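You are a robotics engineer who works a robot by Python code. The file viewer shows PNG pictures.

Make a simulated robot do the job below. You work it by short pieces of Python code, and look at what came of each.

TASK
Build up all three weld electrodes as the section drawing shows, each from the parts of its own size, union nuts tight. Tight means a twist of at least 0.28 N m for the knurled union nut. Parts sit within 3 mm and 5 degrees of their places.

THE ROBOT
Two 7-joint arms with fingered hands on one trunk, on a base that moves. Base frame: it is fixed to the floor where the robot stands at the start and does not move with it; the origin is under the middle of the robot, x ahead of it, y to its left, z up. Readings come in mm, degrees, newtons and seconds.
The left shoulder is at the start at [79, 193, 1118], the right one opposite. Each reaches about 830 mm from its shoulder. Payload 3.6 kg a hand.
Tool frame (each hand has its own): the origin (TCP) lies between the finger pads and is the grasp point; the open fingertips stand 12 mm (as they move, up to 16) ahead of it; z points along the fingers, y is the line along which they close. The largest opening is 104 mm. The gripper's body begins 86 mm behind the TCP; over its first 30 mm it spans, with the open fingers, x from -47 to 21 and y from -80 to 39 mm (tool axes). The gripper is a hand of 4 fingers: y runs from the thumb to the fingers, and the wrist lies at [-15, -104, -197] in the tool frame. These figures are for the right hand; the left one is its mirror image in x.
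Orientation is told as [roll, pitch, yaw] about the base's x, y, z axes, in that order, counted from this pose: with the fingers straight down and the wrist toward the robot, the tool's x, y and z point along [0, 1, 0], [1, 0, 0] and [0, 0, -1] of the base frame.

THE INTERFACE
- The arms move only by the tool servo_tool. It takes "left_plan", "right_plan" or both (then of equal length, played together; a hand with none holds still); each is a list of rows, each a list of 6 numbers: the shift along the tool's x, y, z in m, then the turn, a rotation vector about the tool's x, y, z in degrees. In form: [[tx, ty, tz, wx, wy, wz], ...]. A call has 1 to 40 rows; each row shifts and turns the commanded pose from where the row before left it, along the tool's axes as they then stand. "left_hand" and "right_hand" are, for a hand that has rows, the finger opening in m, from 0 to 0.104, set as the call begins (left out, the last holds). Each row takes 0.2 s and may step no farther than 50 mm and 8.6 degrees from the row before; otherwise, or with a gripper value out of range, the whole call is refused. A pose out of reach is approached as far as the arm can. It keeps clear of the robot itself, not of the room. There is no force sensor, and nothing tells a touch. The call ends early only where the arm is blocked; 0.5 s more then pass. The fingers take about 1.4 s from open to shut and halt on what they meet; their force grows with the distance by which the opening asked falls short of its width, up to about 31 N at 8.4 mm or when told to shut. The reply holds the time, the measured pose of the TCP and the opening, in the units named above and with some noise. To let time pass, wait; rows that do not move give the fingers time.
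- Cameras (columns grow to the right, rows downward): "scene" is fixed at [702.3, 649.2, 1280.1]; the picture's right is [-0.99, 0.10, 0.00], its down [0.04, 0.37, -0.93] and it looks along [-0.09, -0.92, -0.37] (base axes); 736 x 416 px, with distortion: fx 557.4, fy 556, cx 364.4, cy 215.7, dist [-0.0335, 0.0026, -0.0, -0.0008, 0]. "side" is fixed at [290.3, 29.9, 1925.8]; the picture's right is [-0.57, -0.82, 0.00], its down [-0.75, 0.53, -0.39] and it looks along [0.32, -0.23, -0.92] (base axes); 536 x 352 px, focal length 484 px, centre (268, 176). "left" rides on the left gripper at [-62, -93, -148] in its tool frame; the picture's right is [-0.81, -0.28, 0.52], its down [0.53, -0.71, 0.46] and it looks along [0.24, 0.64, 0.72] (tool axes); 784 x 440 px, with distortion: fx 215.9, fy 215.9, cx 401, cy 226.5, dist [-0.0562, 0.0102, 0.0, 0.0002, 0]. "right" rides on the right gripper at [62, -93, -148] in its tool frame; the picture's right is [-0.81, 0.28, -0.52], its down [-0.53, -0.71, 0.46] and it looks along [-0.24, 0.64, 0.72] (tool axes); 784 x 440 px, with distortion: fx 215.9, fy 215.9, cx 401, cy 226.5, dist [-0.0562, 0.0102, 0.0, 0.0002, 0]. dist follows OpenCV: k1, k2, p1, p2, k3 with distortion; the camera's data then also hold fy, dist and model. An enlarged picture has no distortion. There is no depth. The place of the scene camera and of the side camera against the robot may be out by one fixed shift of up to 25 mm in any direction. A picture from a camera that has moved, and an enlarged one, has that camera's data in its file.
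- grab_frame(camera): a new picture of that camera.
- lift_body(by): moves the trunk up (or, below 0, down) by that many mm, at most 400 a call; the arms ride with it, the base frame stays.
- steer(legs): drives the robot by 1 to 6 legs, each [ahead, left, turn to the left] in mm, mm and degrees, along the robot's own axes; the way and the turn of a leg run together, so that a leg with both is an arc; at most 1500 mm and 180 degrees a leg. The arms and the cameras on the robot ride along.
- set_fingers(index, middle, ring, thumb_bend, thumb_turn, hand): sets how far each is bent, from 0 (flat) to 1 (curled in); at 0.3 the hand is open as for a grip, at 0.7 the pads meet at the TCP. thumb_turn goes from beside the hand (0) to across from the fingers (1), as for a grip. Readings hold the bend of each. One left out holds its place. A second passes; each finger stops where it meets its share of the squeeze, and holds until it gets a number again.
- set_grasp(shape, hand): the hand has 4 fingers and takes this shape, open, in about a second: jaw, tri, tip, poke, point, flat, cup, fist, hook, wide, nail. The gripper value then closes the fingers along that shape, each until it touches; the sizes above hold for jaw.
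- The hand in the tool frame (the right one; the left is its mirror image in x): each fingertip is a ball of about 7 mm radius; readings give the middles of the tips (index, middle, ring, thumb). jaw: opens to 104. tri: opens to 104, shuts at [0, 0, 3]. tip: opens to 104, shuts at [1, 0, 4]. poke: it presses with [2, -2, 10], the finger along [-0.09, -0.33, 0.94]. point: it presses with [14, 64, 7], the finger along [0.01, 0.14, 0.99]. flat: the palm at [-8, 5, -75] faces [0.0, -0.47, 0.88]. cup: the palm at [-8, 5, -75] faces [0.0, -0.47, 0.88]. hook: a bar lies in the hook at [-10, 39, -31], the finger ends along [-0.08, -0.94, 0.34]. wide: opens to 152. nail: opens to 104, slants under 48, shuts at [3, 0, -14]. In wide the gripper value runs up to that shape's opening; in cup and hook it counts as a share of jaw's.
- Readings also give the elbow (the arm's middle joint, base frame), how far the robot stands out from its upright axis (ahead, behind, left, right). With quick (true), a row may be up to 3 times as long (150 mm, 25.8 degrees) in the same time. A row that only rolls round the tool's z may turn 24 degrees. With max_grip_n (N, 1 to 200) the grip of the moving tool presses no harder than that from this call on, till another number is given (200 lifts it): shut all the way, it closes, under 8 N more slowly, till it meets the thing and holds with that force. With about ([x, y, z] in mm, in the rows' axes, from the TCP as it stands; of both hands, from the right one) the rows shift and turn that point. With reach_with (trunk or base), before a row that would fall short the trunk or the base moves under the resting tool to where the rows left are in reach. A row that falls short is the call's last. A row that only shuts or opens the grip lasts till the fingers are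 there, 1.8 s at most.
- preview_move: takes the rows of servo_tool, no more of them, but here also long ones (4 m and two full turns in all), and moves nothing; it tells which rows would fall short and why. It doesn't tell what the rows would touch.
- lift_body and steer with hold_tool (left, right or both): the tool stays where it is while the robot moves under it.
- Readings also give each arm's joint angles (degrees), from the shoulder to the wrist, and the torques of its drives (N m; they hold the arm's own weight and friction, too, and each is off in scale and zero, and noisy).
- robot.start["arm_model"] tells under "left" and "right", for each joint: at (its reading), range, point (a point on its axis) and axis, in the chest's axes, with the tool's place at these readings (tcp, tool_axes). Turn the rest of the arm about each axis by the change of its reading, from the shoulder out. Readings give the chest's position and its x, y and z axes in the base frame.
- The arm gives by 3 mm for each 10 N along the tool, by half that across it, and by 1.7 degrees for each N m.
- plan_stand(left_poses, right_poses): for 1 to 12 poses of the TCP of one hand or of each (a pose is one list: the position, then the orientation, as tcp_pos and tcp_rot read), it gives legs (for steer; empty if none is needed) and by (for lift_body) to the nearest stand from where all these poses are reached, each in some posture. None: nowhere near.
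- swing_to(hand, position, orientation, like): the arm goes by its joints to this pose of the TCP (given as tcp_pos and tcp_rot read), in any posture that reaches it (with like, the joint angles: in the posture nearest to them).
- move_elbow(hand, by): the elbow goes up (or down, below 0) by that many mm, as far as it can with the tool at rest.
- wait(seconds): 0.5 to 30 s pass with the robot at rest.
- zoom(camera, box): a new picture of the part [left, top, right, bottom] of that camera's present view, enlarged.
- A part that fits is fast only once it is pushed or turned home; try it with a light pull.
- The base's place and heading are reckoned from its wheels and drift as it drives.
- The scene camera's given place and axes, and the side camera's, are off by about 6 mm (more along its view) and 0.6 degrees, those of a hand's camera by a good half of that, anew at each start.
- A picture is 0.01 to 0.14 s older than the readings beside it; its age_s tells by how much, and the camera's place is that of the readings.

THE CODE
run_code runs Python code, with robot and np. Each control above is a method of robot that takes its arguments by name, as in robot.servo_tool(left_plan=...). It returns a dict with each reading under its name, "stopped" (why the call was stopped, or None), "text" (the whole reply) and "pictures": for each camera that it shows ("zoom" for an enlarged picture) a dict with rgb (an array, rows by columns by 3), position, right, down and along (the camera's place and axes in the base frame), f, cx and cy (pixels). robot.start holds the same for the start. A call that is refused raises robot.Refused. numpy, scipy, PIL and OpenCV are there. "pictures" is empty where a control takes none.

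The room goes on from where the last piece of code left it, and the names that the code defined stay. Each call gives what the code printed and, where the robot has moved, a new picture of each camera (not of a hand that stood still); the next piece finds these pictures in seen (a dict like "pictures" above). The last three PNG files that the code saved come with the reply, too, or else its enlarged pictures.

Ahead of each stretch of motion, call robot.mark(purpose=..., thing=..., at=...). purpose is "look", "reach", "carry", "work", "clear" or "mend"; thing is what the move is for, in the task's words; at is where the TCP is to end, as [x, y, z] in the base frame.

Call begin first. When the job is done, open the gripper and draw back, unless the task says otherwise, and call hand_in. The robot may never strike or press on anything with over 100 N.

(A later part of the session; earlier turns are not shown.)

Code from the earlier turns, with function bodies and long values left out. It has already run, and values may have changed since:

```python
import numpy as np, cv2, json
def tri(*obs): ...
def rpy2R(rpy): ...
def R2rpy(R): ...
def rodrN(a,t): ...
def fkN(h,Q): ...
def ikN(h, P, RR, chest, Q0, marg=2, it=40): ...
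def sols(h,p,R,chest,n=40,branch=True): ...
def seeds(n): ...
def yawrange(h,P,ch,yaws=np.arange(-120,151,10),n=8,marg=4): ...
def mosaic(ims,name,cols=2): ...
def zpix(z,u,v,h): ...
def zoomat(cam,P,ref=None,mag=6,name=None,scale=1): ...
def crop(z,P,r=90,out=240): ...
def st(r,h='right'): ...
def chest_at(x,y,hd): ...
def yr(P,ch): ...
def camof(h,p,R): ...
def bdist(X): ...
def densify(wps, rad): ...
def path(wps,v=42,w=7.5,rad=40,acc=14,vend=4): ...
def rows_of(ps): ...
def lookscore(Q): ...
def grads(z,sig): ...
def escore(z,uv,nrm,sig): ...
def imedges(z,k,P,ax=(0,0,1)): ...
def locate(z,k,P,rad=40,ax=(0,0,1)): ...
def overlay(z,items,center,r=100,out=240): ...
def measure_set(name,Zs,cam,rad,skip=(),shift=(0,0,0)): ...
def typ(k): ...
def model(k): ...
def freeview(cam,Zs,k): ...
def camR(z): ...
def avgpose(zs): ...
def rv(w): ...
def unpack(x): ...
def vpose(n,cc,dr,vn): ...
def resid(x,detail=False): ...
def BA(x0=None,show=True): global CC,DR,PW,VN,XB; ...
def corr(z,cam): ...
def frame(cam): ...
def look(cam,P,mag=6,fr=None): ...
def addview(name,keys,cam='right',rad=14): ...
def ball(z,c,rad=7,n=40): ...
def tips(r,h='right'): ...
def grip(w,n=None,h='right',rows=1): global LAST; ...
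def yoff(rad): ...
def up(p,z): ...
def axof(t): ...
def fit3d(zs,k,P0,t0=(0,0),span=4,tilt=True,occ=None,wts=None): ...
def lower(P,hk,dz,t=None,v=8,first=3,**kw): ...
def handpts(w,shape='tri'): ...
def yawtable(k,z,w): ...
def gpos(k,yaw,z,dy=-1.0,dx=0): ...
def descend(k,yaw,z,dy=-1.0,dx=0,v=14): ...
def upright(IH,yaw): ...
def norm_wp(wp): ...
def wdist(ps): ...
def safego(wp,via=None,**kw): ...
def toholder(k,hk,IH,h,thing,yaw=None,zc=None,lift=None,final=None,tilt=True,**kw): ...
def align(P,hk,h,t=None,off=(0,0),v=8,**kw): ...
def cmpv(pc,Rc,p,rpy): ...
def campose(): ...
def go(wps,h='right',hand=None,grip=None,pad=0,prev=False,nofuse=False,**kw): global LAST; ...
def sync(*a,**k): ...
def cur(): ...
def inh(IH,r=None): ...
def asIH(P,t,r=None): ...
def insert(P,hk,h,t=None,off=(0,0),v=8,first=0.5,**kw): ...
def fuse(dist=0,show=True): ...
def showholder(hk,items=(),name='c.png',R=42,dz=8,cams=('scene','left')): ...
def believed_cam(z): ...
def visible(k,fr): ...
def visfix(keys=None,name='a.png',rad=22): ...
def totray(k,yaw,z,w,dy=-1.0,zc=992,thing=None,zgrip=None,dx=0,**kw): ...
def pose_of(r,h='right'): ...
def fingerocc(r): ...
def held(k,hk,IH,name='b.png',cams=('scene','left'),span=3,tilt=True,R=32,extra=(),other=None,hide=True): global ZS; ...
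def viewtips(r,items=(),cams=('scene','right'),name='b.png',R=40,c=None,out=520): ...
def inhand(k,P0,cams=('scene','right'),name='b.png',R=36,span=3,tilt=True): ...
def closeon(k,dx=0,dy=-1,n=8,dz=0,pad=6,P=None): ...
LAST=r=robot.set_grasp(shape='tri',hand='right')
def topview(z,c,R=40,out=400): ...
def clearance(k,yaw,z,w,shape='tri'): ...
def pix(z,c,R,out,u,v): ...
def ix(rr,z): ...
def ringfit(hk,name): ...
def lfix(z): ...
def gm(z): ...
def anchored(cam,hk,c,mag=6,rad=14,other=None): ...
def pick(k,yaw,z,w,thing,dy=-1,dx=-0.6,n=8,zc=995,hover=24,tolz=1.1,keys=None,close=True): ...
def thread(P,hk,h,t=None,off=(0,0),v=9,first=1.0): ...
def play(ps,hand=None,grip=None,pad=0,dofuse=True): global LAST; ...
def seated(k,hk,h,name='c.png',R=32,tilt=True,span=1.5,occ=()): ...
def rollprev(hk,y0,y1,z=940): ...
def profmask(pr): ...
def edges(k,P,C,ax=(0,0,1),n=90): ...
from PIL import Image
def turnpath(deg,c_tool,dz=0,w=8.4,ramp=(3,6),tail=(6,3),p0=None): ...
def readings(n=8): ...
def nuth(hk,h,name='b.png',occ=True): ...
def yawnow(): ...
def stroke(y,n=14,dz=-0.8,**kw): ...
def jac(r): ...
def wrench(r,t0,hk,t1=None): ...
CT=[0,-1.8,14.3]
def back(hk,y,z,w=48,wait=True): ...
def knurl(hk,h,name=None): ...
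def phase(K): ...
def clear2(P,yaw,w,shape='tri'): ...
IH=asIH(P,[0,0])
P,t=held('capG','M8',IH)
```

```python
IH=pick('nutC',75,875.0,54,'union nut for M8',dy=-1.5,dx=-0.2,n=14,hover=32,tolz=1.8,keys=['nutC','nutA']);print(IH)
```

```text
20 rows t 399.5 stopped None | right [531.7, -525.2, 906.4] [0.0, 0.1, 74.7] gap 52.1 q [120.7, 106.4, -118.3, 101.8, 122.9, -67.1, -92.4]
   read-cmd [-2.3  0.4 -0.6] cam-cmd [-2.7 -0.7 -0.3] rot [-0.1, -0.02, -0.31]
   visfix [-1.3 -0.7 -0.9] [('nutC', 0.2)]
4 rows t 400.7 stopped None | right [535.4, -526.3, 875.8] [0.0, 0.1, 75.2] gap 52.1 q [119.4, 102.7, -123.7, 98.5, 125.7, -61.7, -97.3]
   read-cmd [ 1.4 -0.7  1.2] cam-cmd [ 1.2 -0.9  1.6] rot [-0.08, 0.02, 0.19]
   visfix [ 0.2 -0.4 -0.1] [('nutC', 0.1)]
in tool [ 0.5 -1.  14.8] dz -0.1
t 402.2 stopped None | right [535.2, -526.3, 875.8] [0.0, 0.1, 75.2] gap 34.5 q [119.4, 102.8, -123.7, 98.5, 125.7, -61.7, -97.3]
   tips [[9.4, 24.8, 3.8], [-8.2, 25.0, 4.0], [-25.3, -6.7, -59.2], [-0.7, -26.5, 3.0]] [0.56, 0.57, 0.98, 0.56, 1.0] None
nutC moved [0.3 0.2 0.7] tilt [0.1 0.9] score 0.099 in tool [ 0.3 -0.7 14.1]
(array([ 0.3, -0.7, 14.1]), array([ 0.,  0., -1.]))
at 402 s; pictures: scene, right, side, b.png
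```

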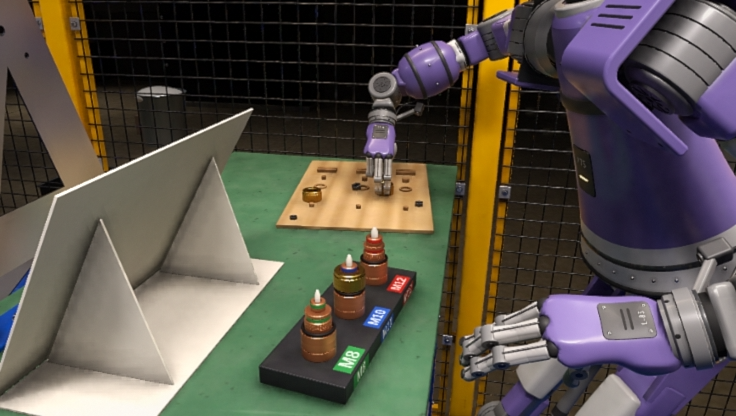

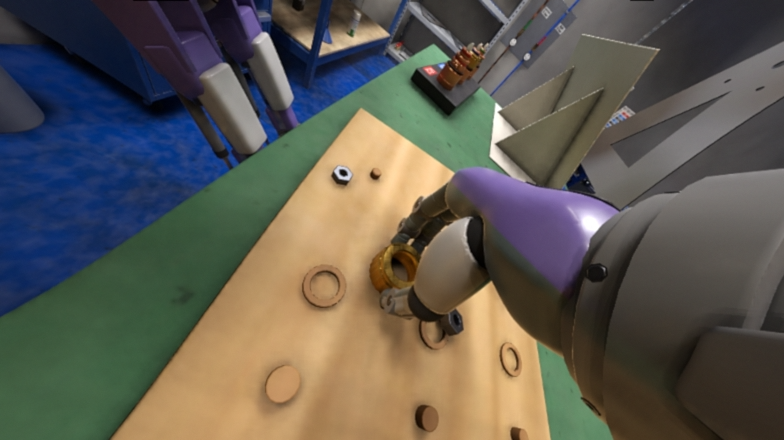

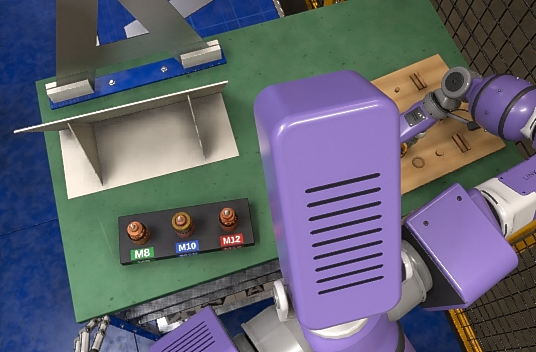

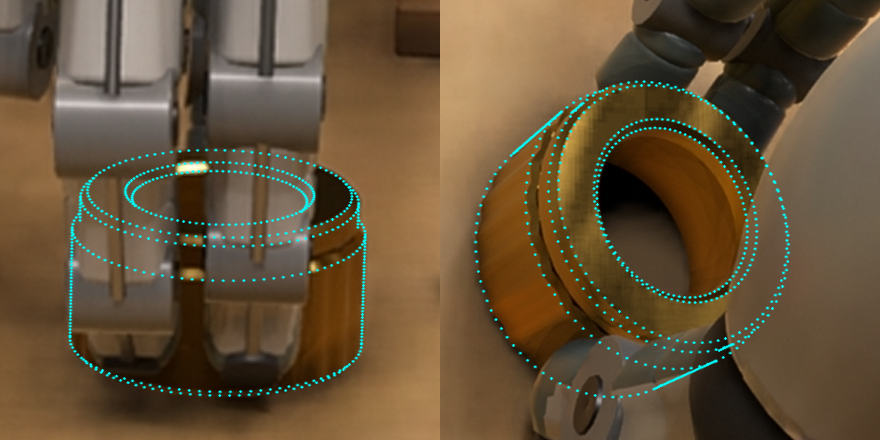

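```python
fs_=corr(frame('scene'),'scene');fd=corr(frame('side'),'side')
A,res=tri((fs_,252,110),(fd,228,81));print(A,res)
B,res=tri((fs_,59,190),(fd,15,131));print(B,res)
def segd(P,A,B):
    t=np.clip((P-A)@(B-A)/((B-A)@(B-A)),0,1);return np.linalg.norm(P-A-t*(B-A))
for hk in('M8','M12'):
  for y in (100,110,120,130):
    R=rpy2R([0,0,y]);o=[]
    for q in ([-15,-104,-197],[-47,-80,-100],[-47,39,-100],[-47,-80,-150]):
        o.append(min(round(segd(PW[hk]+[0,0,z]+R@q,A,B)) for z in(5,60,75)))
    print(hk,y,o)
for y0,y1 in ((112,-40),(112,-48),(118,-48)):
    R=rpy2R([0,0,y0]);g=PW['M8']+[0,0,7];ps=path([cur(),(up(cur()[0],1000),cur()[1]),(up(g,1000),R),(g,R)],v=150,w=25,acc=150,vend=100);ps+=turnpath(y1-y0,CT,p0=(g,R),w=12,ramp=(),tail=())[1:]
    print(y0,y1,len(ps),robot.preview_move(right_plan=rows_of(ps))['text'].splitlines()[0])
```

```text
[ 792.2 -213.2 1115.8] [0.9, 0.9]
[ 927.9  184.6 1120.1] [2.1, 2.1]
M8 100 [125, 109, 166, 110]
M8 110 [111, 102, 176, 103]
M8 120 [100, 97, 187, 99]
M8 130 [92, 96, 197, 97]
M12 100 [152, 134, 191, 135]
M12 110 [137, 127, 201, 128]
M12 120 [125, 122, 212, 124]
M12 130 [117, 121, 222, 122]
112 -40 20 every row is in reach
112 -48 21 every row is in reach
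118 -48 21 right hand would fall short: row 20 (row 20: joint 2 at its end (1 is at the shoulder); short by 1.0 mm and 3.0 degrees; no clear posture reaches the last pose from here; it does with the base 71.0 mm ahead and 71.0 to the left; it does with the tool turned by [11.0, 10.0, 0.0] degrees about the base axes; with reach_with the robot looks for a place from which the rows are in reach)
at 402 s; pictures: scene, side
```

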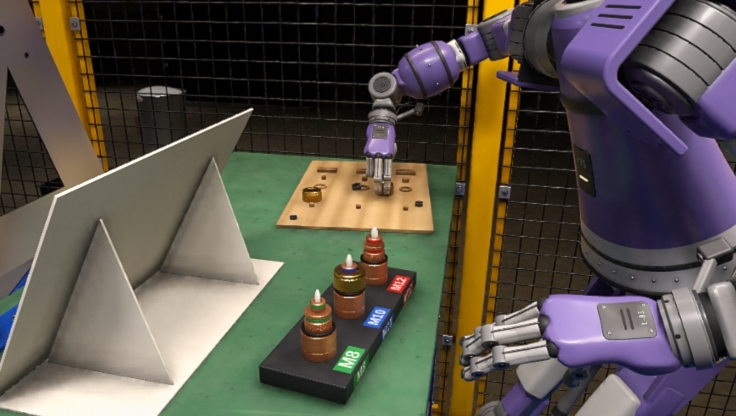

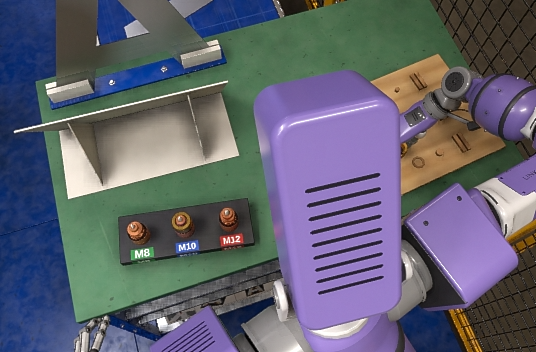

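```python
IH=(np.array([0.1,-0.7,14.5]),np.array([0,0,-1.]))
r=toholder('nutC','M8',IH,43,'union nut for M8',yaw=120,zc=1003,lift=930,final=-4,tilt=False,acc=11)
P,t=held('nutC','M8',IH,span=4,extra=[('capG',PW['M8']+[0,0,5.5])])
```

```text
22 rows t 407.1 stopped None | right [698.5, 97.6, 988.5] [0.0, 0.1, 119.9] gap 34.5 q [108.5, -3.3, -93.0, 61.8, 120.4, -66.0, -62.7]
   read-cmd [-0.5  1.8  2. ] cam-cmd [-1.5  1.4  2.3] rot [-0.04, -0.05, -0.15]
nutC rel holder [0.14, 1.13, 44.81] tilt [-1.3 -0.3] score 0.128 in tool [-0.6 -1.5 14.7] ['', ([-0.9, -0.3], 0.96)]
at 407 s; pictures: scene, right, side, b.png
```

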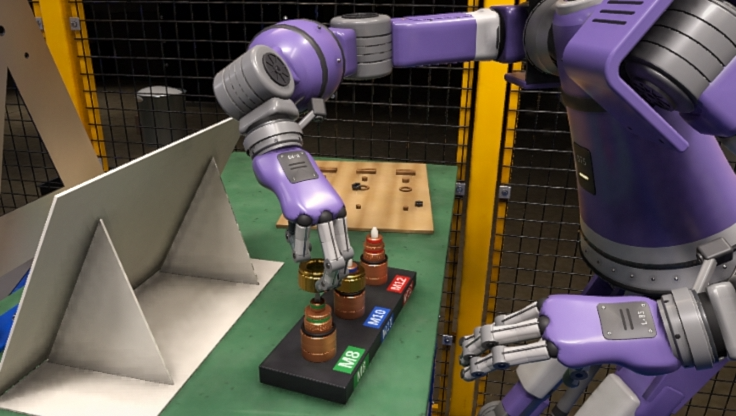

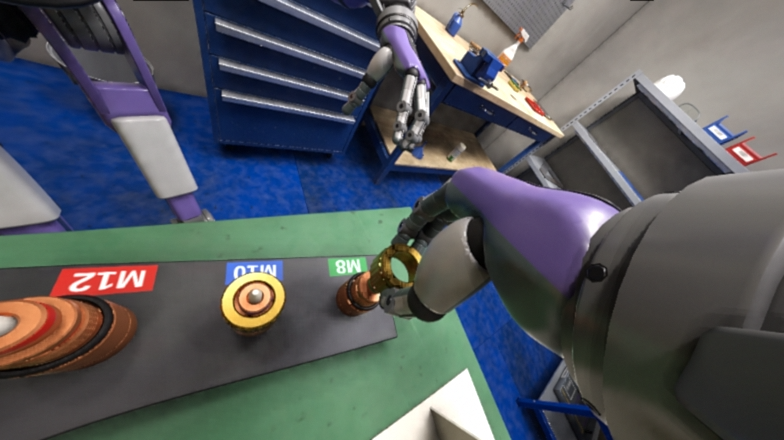

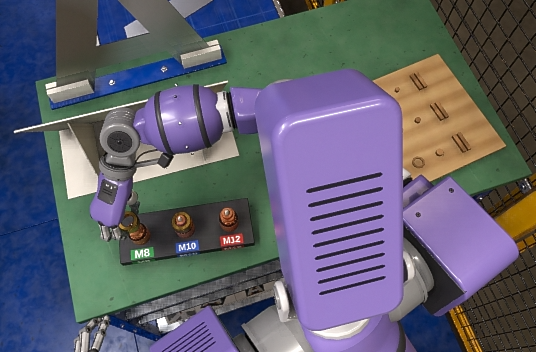

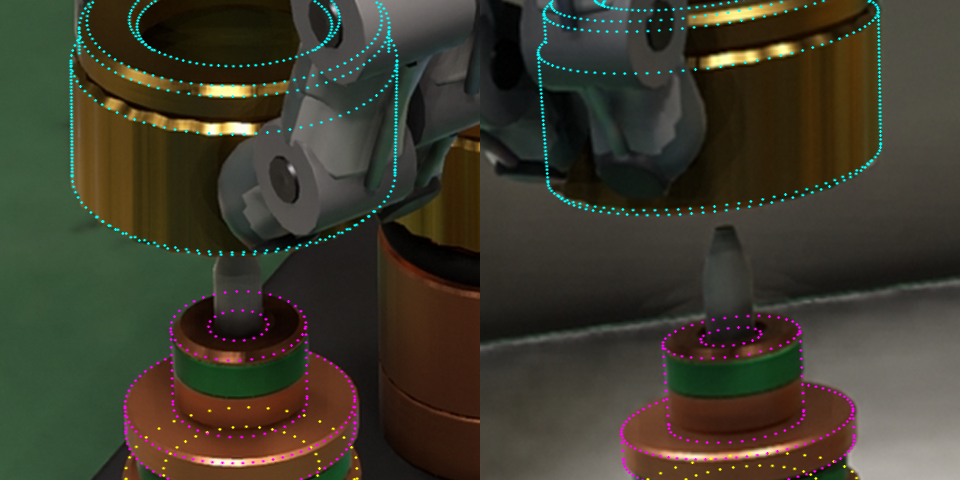

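```python
fs_=corr(frame('scene'),'scene');fd=corr(frame('side'),'side')
for nm,a,b,rp in (('bulb',(300,64),(182,118),46),('wrist',(254,82),(120,138),42),('cuff',(271,133),(118,160),32)):
    X,res=tri((fs_,*a),(fd,*b));rr=rp*((X-fs_['position'])@fs_['along'])/fs_['f'];print(nm,X,res,'r',rr.round(),'gap now',round(segd(X,A,B)-rr),'after',round(segd(X-[0,0,55],A,B)-rr))
print(LAST['right_elbow'],jac(LAST)[1])
```

```text
bulb [ 717.1  -76.4 1204. ] [1.9, 1.9] r 60.0 gap now 85 after 60
wrist [ 761.3   29.8 1191.4] [6.3, 6.3] r 47.0 gap now 83 after 62
cuff [ 747.9   52.8 1141.1] [0.6, 0.6] r 36.0 gap now 94 after 96
[617.7, -234.6, 1206.5] [[ 309.9 -212.6 1229.5]
 [ 310.  -280.6 1229.5]
 [ 403.3 -275.  1223.4]
 [ 619.  -232.9 1207.9]
 [ 683.7 -161.6 1200.1]
 [ 765.1   16.  1185.7]
 [ 748.5   44.7 1141.8]]
at 407 s; pictures: none, as the robot has not moved
```

```python
IH=asIH(P,[0,0]);r=thread(P,'M8',12.5,t=np.array([-0.9,-0.3]))
P,t=held('nutC','M8',IH,extra=[('capG',PW['M8']+[0,0,5.5])])
```

```text
7 rows t 408.8 stopped None | right [698.9, 96.2, 954.4] [0.8, 0.0, 119.9] gap 34.5 q [104.8, -4.1, -93.6, 59.0, 118.9, -65.6, -65.1]
   read-cmd [ 0.7 -0.  -1.8] cam-cmd [ 1.2 -1.6  1. ] rot [-0.09, -0.15, -0.01]
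nutC rel holder [0.88, -0.95, 12.71] tilt [-0.7  0. ] score 0.124 in tool [-0.6 -2.1 14.3] ['', ([-0.6, -0.2], 0.95)]
at 409 s; pictures: scene, right, side, b.png
```

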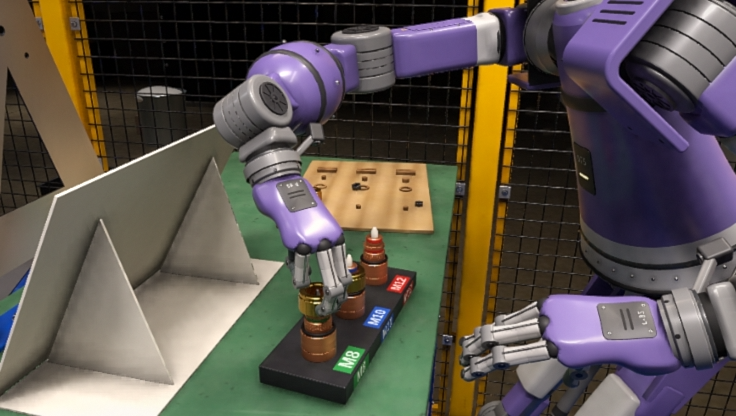

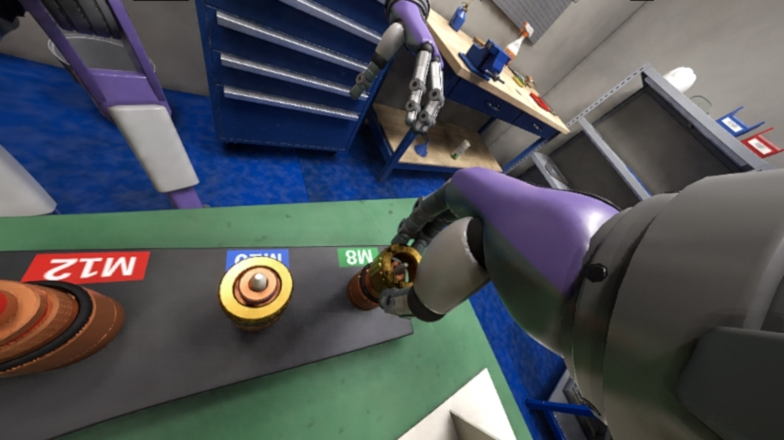

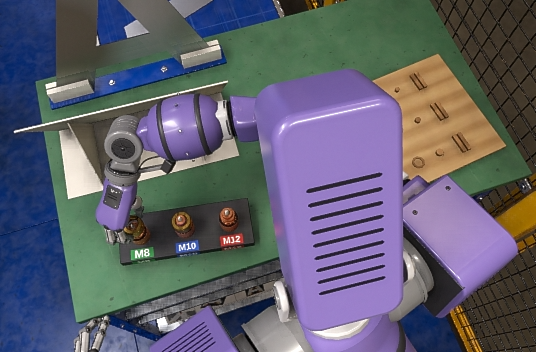

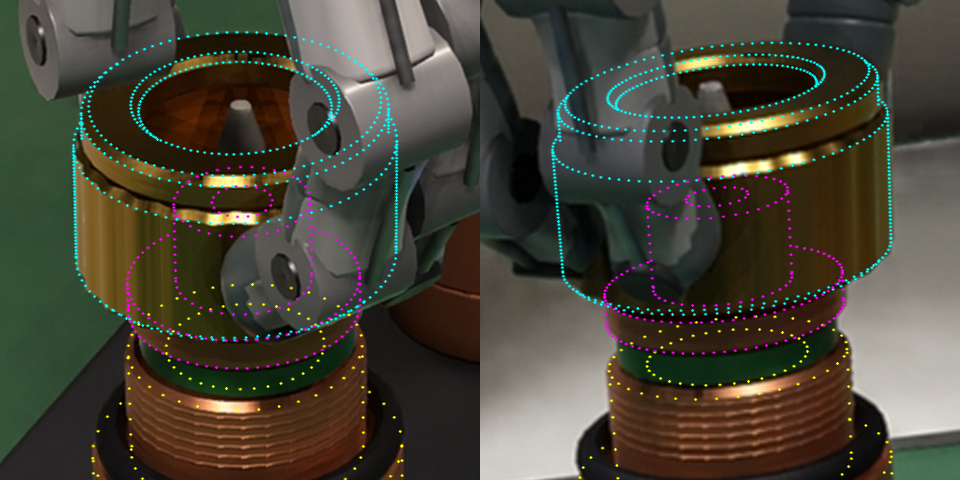

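```python
IH=asIH(P,[0,0]);r=thread(P,'M8',2.2,t=np.array([-0.5,-0.2]),off=(0,-0.15),v=5)
P,t=held('nutC','M8',IH,extra=[('capG',PW['M8']+[0,0,5.5])])
```

```text
4 rows t 410.0 stopped None | right [699.0, 97.4, 946.0] [1.2, -0.3, 119.9] gap 34.5 q [103.4, -4.7, -93.6, 57.8, 118.5, -65.6, -65.9]
   read-cmd [1.1 0.8 0.5] cam-cmd [ 1.2 -0.3  0.6] rot [0.24, -0.12, 0.0]
nutC rel holder [-0.46, -0.04, 2.52] tilt [-0.3 -0.2] score 0.112 in tool [ 0.1 -1.6 14.2] ['', ([-0.5, -0.0], 0.95)]
at 410 s; pictures: scene, right, side, b.png
```

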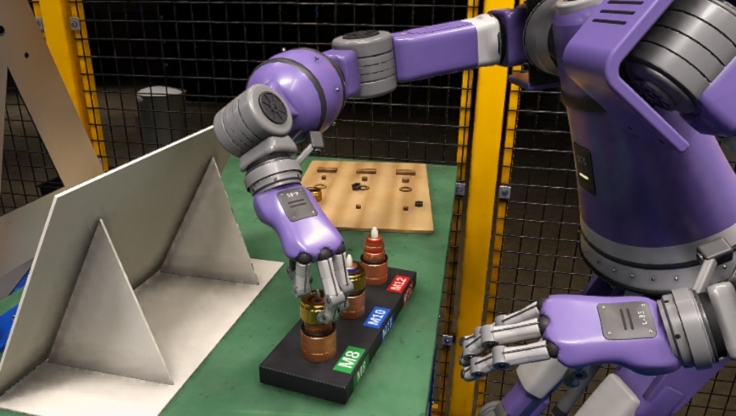

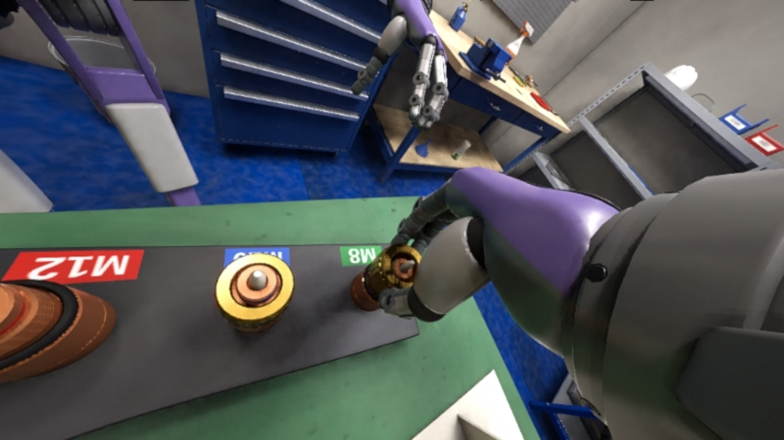

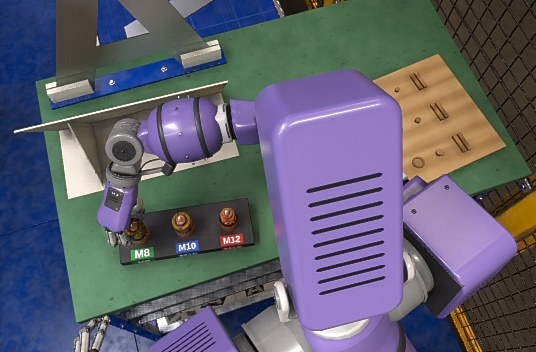

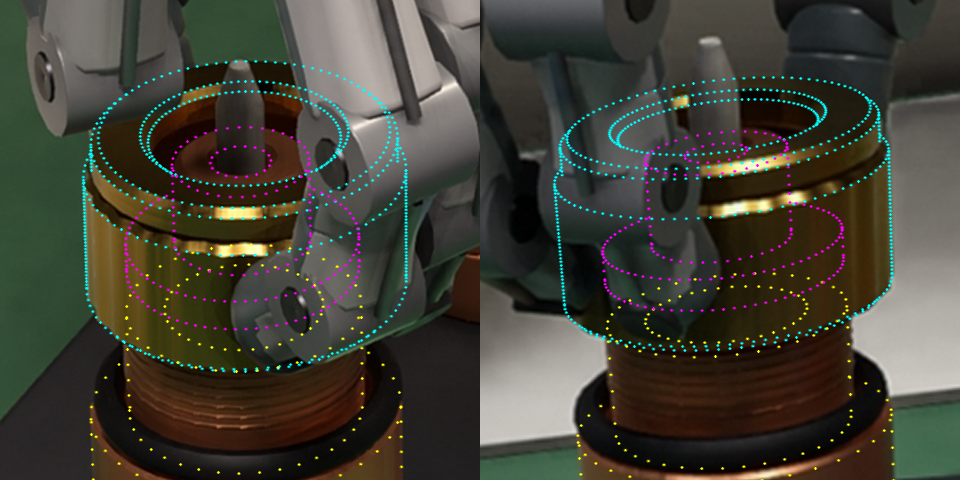

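```python
IH=asIH(P,[0,0]);r=insert(P,'M8',-5.6,off=(0,-0.15),v=3.5,first=0.8,nofuse=True);print(r['right_joint torques'])
P,t=held('nutC','M8',IH)
```

```text
3 rows t 410.8 stopped None | right [700.2, 96.1, 939.8] [1.2, -0.3, 119.9] gap 34.5 q [102.7, -4.9, -93.6, 57.0, 118.2, -65.4, -66.7]
[14.92, -1.0, 5.79, 0.42, 0.21, 0.23, -0.14]
nutC rel holder [0.13, -0.05, -3.8] tilt [-0.   0.4] score 0.094 in tool [ 0.  -1.6 12.4] ['', ([-0.2, -0.4], 0.93)]
at 411 s; pictures: scene, right, side, b.png
```

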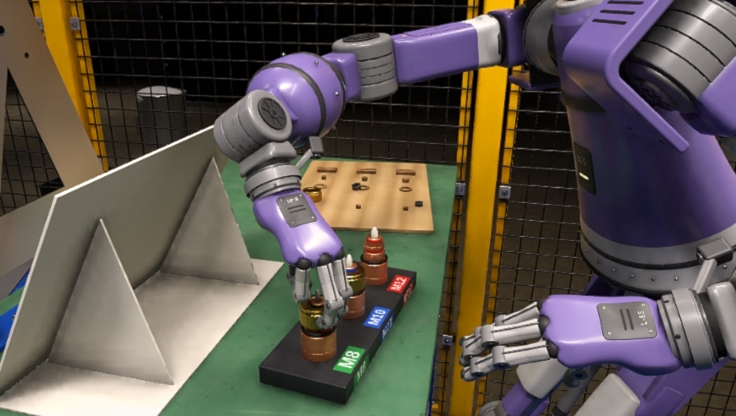

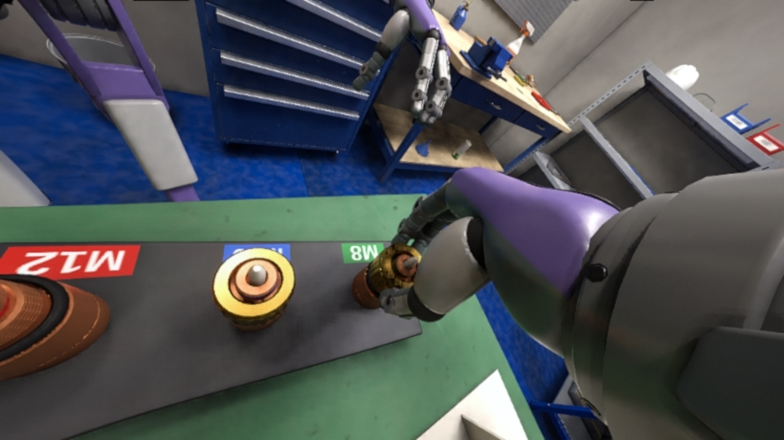

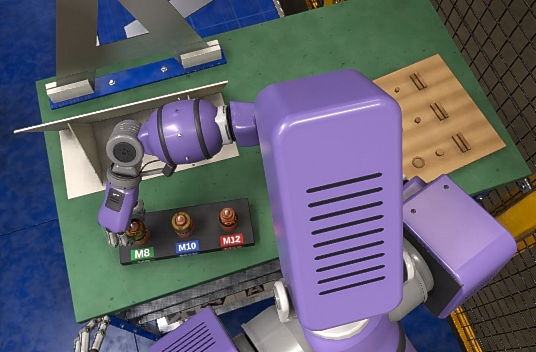

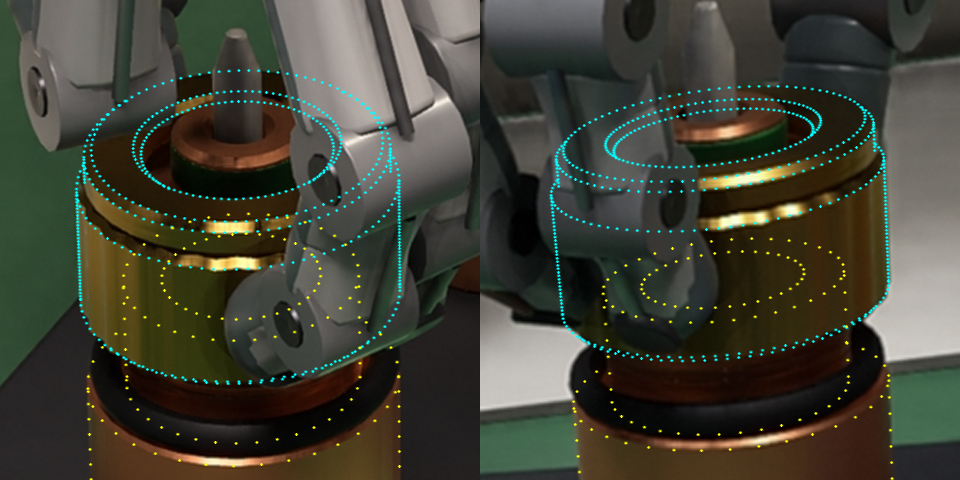

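```python
CT=[0,-1.6,10]
for y in(-40,-36,-32):
    ps=turnpath(y-yawnow(),CT,dz=-0.5);tx=robot.preview_move(right_plan=rows_of(ps))['text'].splitlines()[0];print(y,tx)
    if 'short' not in tx: break
robot.mark(purpose='work',thing='union nut M8',at=ps[-1][0].round().tolist())
tot=yawnow()-y;r=play(ps,dofuse=False);print(r['right_joint torques'],r['right_fingertips'])
P,t=nuth('M8',-4.5);hN=P[2]-929;print(tot)
```

```text
-40 every row is in reach
21 rows t 415.5 stopped None | right [700.1, 95.9, 938.4] [1.2, -0.1, -39.7] gap 33.6 q [96.7, -21.2, -91.7, 68.3, 44.5, -110.4, 124.9]
[12.53, -0.63, 4.46, 0.26, -0.66, -0.95, -0.08] [[9.5, 23.1, 4.6], [-9.1, 22.7, 2.4], [-25.0, -4.0, -66.3], [1.4, -26.8, 3.1]]
nut on M8 [-0.01, -0.04, -4.48] tilt [0.1 0.5] 0.135 ([-0.2, -0.5], 0.91)
159.87578251301187
at 415 s; pictures: scene, right, side, b.png
```

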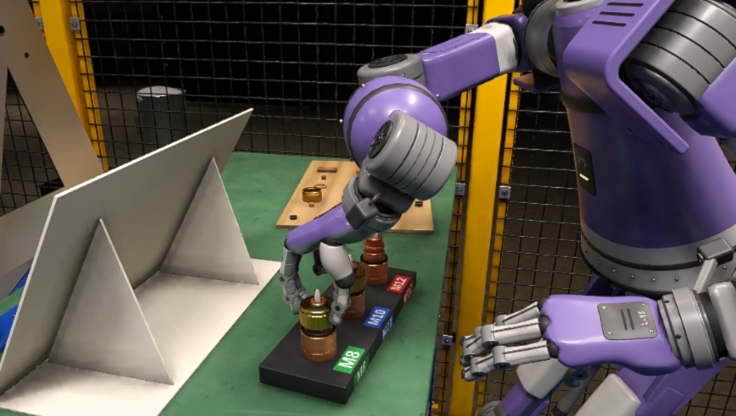

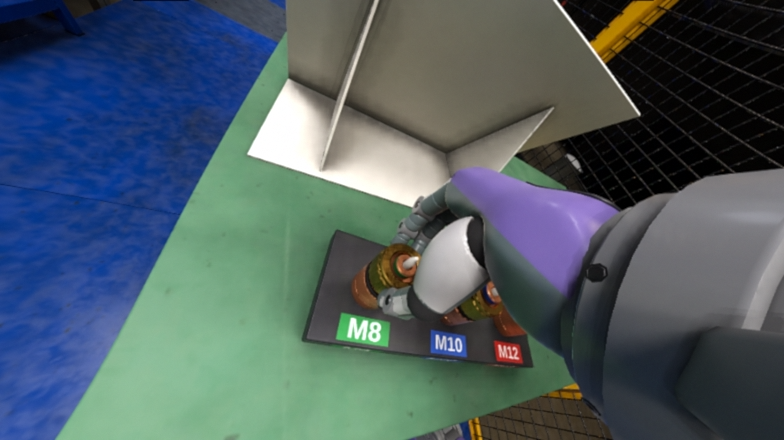

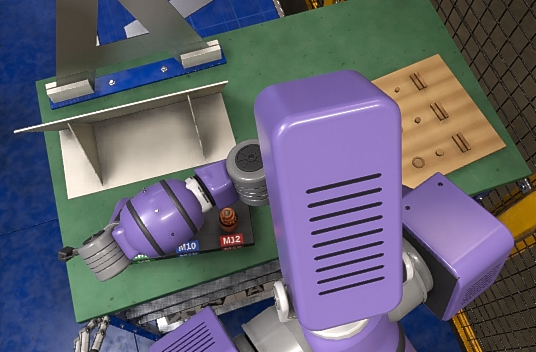

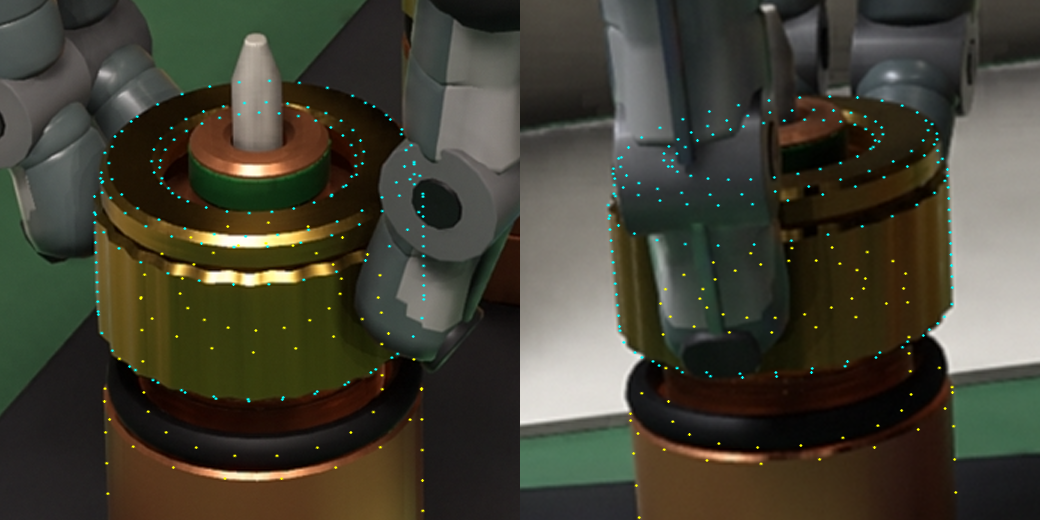

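```python
for i in range(5):
    r=back('M8',121,937.3-0.45*i)
    if r['stopped']: break
    r=stroke(-40,n=14,dz=-0.65);tot+=161
    P,t=nuth('M8',hN-0.67);h2=P[2]-929;d=hN-h2;hN=h2;print('drop',round(d,2),'total',round(tot))
    if d<0.4 or r['stopped'] or np.linalg.norm((P-PW['M8'])[:2])>1: break
```

```text
22 rows t 421.0 stopped None | right [699.3, 97.3, 937.2] [1.5, -0.7, 121.0] gap 48.6 q [97.6, -5.3, -84.6, 56.2, 109.0, -71.1, -66.1]
   read-cmd [ 0.7  0.7 -0.1] cam-cmd [-1.3 -1.2  0.6] rot [0.33, 0.43, 0.03]
   centre off [-0.2 -0.1] z 937.5
23 rows t 426.8 stopped None | right [702.3, 95.6, 936.7] [1.6, -0.4, -39.6] gap 33.2 q [94.1, -21.4, -89.4, 67.8, 40.0, -111.4, 123.1]
   torques [13.45, -1.58, 5.65, 1.47, -0.64, -1.52, -0.07] tips [[8.9, 20.8, 4.0], [-8.8, 22.9, 3.5], [-26.1, -3.4, -64.8], [0.0, -28.2, 3.3]]
nut on M8 [-0.01, -0.3, -5.24] tilt [0.2 0.4] 0.137 ([1.6, -1.8], 0.91)
drop 0.76 total 321
22 rows t 432.4 stopped None | right [699.2, 96.5, 938.0] [1.7, -0.5, 121.2] gap 48.3 q [98.0, -5.8, -85.1, 55.2, 109.6, -71.3, -66.5]
   read-cmd [ 0.5 -0.1  1.2] cam-cmd [-1.4 -0.   1. ] rot [-0.08, 0.32, 0.19]
   centre off [-0.3 -0. ] z 937.5
23 rows t 438.2 stopped None | right [699.9, 96.3, 937.0] [1.7, -0.3, -39.8] gap 33.5 q [94.2, -21.1, -89.9, 68.5, 40.7, -111.6, 124.0]
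   torques [12.73, -1.53, 5.48, 1.11, -0.72, -1.25, -0.04] tips [[7.6, 24.0, 4.0], [-8.5, 22.9, 3.6], [-26.1, -4.0, -66.1], [0.6, -26.8, 2.4]]
nut on M8 [0.08, -0.23, -5.83] tilt [-0.   0.6] 0.14 ([0.9, -2.0], 0.92)
drop 0.59 total 482
22 rows t 443.7 stopped None | right [698.5, 96.4, 936.9] [1.4, -0.6, 120.9] gap 48.1 q [98.6, -5.2, -86.1, 56.2, 110.6, -70.3, -66.2]
   read-cmd [-0.2 -0.2  0.5] cam-cmd [ 0.3 -1.   1.5] rot [0.2, 0.02, -0.14]
   centre off [ 0.  -0.4] z 937.0
23 rows t 449.3 stopped None | right [700.3, 95.1, 936.2] [1.8, -0.9, -39.8] gap 34.8 q [95.8, -21.2, -91.9, 68.5, 43.0, -110.5, 125.5]
   torques [14.02, 0.0, 5.22, 0.41, -1.33, -1.49, 0.0] tips [[8.8, 22.6, 3.6], [-8.1, 22.3, 4.3], [-25.5, -4.0, -65.6], [0.1, -26.7, 2.9]]
nut on M8 [0.02, -0.26, -6.48] tilt [0.1 0.6] 0.136 ([0.6, -1.2], 0.91)
drop 0.65 total 643
22 rows t 454.9 stopped None | right [697.3, 95.5, 936.8] [1.6, -0.5, 121.0] gap 48.7 q [98.0, -5.0, -85.5, 56.6, 109.6, -70.5, -66.0]
   read-cmd [-1.4 -1.1  0.9] cam-cmd [-1.9 -2.5  1.3] rot [0.04, 0.05, -0.04]
   centre off [-1.  -1.1] z 936.6
23 rows t 460.3 stopped None | right [701.9, 97.1, 936.5] [2.2, -0.7, -39.5] gap 34.6 q [93.7, -21.0, -89.8, 68.6, 39.5, -111.3, 123.8]
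   torques [12.99, 0.63, 4.49, 0.18, -0.76, -2.38, -0.15] tips [[9.2, 23.0, 4.3], [-8.5, 23.5, 4.7], [-24.7, -3.6, -66.1], [-0.5, -27.7, 3.3]]
nut on M8 [0.01, -0.25, -7.19] tilt [0.3 0.4] 0.131 ([1.8, -2.2], 0.91)
drop 0.71 total 804
22 rows t 465.9 stopped None | right [699.8, 95.4, 934.9] [1.6, -0.7, 121.2] gap 49.3 q [98.0, -5.3, -85.8, 55.7, 110.2, -70.6, -67.0]
   read-cmd [ 1.1 -1.2 -0.6] cam-cmd [ 0.1 -2.  -0.3] rot [0.14, 0.08, 0.23]
   centre off [ 0.4 -1. ] z 935.2
23 rows t 471.3 stopped None | right [700.2, 95.7, 935.1] [1.9, -0.6, -39.7] gap 35.4 q [94.2, -21.0, -90.3, 68.7, 40.6, -111.3, 124.3]
   torques [13.52, -0.18, 5.13, 0.75, -0.9, -1.76, -0.06] tips [[8.8, 23.3, 4.5], [-8.6, 22.6, 3.7], [-25.7, -4.3, -65.6], [-0.3, -27.0, 2.6]]
nut on M8 [0.11, -0.18, -7.75] tilt [-0.   0.6] 0.133 ([0.7, -2.0], 0.91)
drop 0.56 total 965
at 471 s; pictures: scene, side, b.png
```

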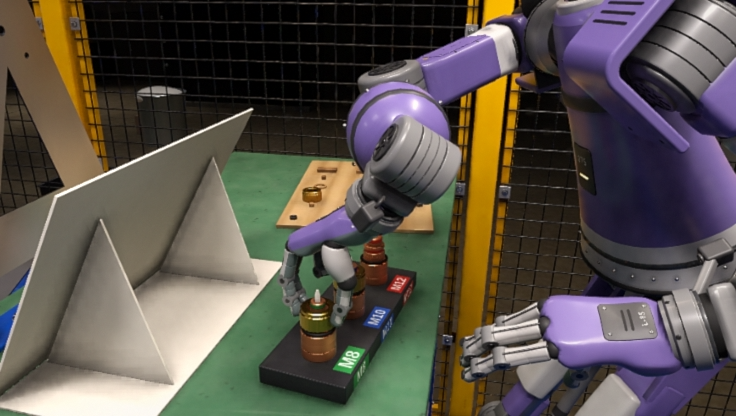

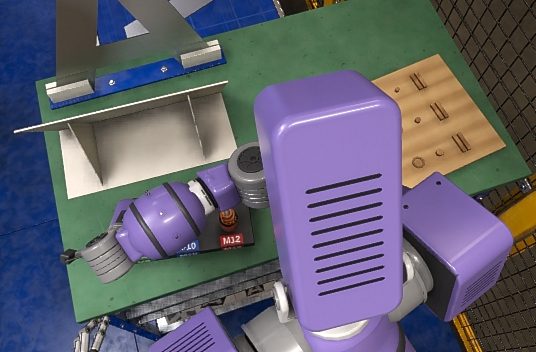

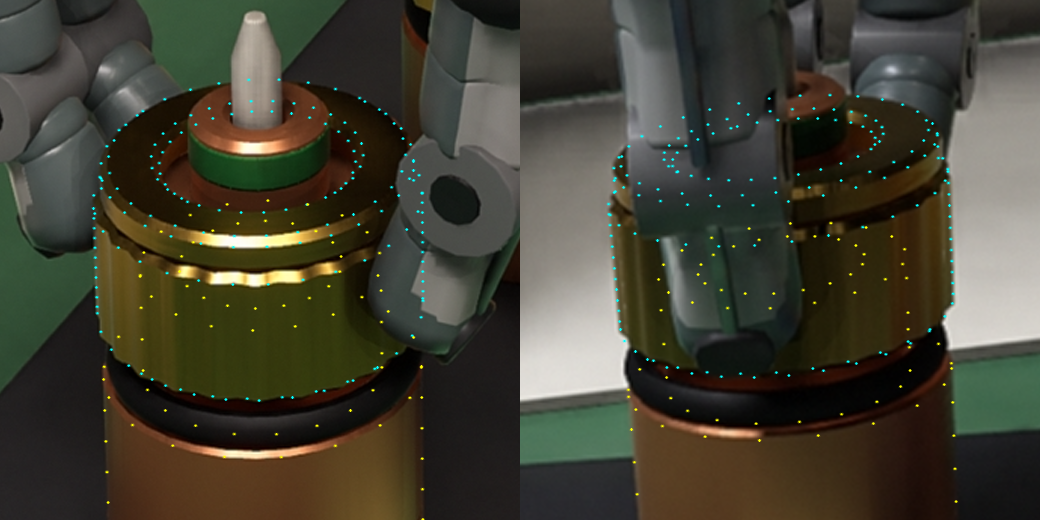

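```python
r=back('M8',122,935.0);lag0=r['right_tcp_rot'][2]-yawnow()
r=stroke(-18,n=28,dz=-0.5);tot+=140;rg=r
def lag(r): return (r['right_tcp_rot'][2]+R2rpy(campose()[1])[2])/2-yawnow()
print('lag',round(lag(r),2),'lag0',round(lag0,2),'tot',tot)
P,t=nuth('M8',hN-0.5);hN=P[2]-929;K=[knurl('M8',hN)];print(phase(K[-1]))
```

```text
22 rows t 476.9 stopped None | right [698.0, 96.2, 936.9] [1.5, -0.5, 122.1] gap 48.1 q [97.2, -5.7, -83.9, 55.4, 108.3, -72.2, -67.0]
   read-cmd [-0.7 -0.3  1.9] cam-cmd [-1.9 -1.9  3.7] rot [-0.04, -0.0, 0.02]
   centre off [-0.8 -0.7] z 936.8
20 rows t 481.7 stopped None | right [700.9, 97.8, 938.0] [1.9, -0.8, -17.3] gap 29.7 q [94.9, -13.0, -91.3, 82.6, 36.8, -102.9, 109.5]
   torques [12.21, 1.41, 4.7, 0.12, -0.19, -2.5, -0.14] tips [[10.1, 22.3, 4.0], [-7.7, 24.2, 3.9], [-24.9, -5.3, -66.8], [-0.3, -25.8, 2.7]]
lag 0.63 lag0 0.09 tot 1104.875782513012
nut on M8 [0.17, -0.21, -8.4] tilt [-0.2  0.2] 0.145 ([2.6, -1.7], 0.91)
(np.float64(-7.423305556335638), np.float64(0.7754806906790078))
at 482 s; pictures: scene, right, side, b.png
```

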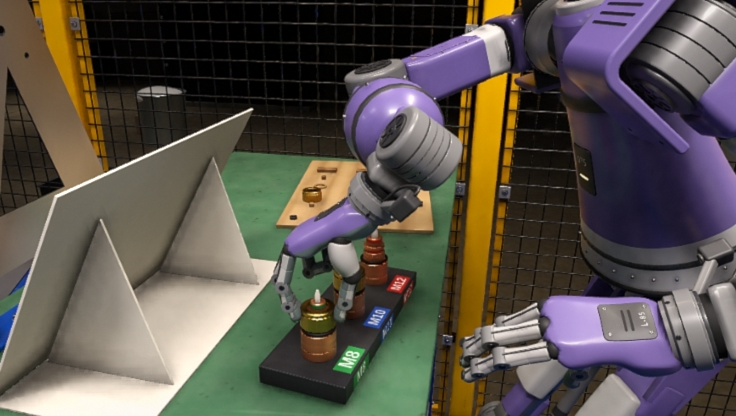

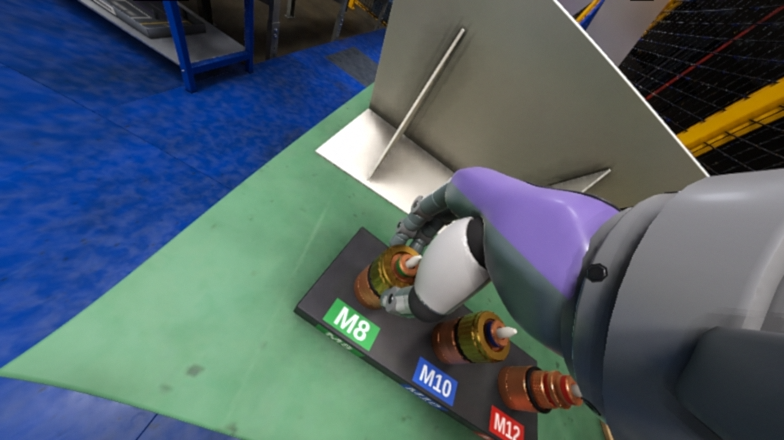

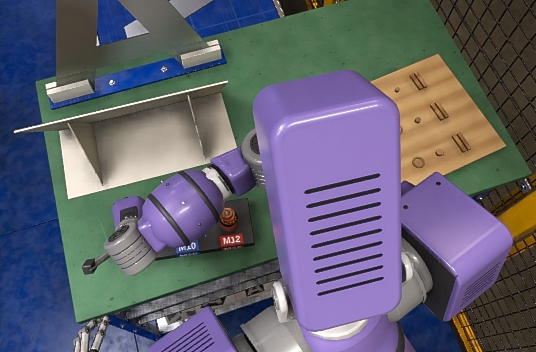

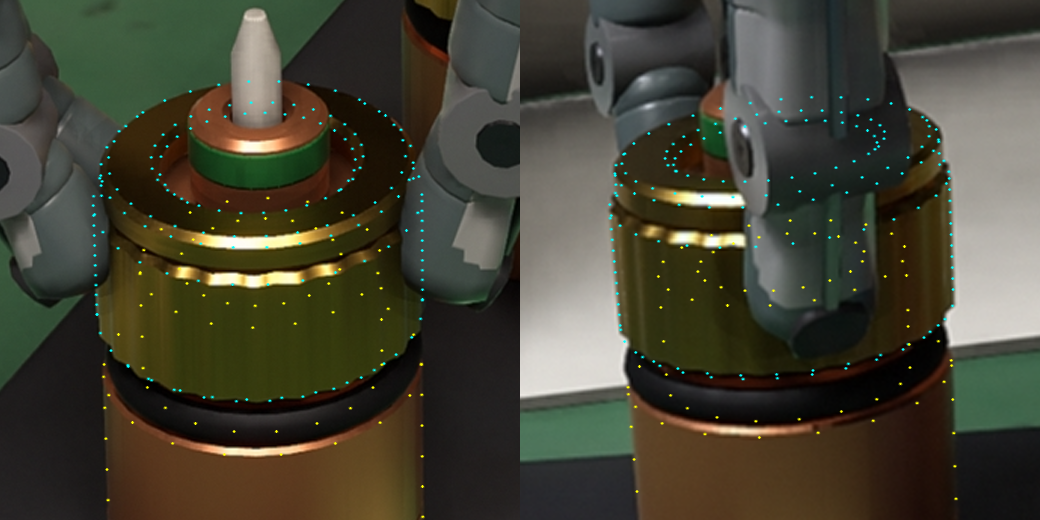

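```python
ph=phase(K[-1])[0]
for i in range(2):
    ps=turnpath(-11,CT,w=5.5,ramp=(),tail=());r=play(ps,dofuse=False);rg=r;tot+=11;print('  ',r['right_joint torques'],r['right_fingertips'],'lag',round(lag(r),2))
    K.append(knurl('M8',hN));p2=phase(K[-1])[0];d=(ph-p2+2)%15-2;ph=p2;print('   nut turned',round(d,1))
    if lag(r)>1.4: break
Image.fromarray(cv2.resize(np.vstack(K[-3:]),None,fx=3,fy=3)).save('c.png')
```

```text
2 rows t 482.4 stopped None | right [699.8, 96.9, 936.5] [2.0, -0.6, -28.3] gap 29.2 q [93.3, -17.1, -89.5, 76.1, 36.4, -108.3, 115.7]
   [11.86, 1.08, 4.72, 0.14, -0.11, -2.74, -0.04] [[10.3, 22.0, 4.1], [-7.7, 24.2, 3.9], [-24.9, -5.3, -66.8], [-2.7, -26.0, 3.4]] lag 0.66
   nut turned 7.2
2 rows t 483.2 stopped None | right [700.0, 96.8, 936.5] [2.1, -0.7, -38.9] gap 29.3 q [94.9, -21.0, -90.5, 69.0, 41.0, -110.9, 124.1]
   [11.11, 0.42, 4.35, 0.08, 0.33, -2.81, 0.05] [[11.5, 22.0, 4.4], [-7.7, 24.2, 3.9], [-24.9, -5.3, -66.8], [-3.9, -26.1, 3.8]] lag 1.02
   nut turned 7.8
at 483 s; pictures: scene, right, side, c.png
```

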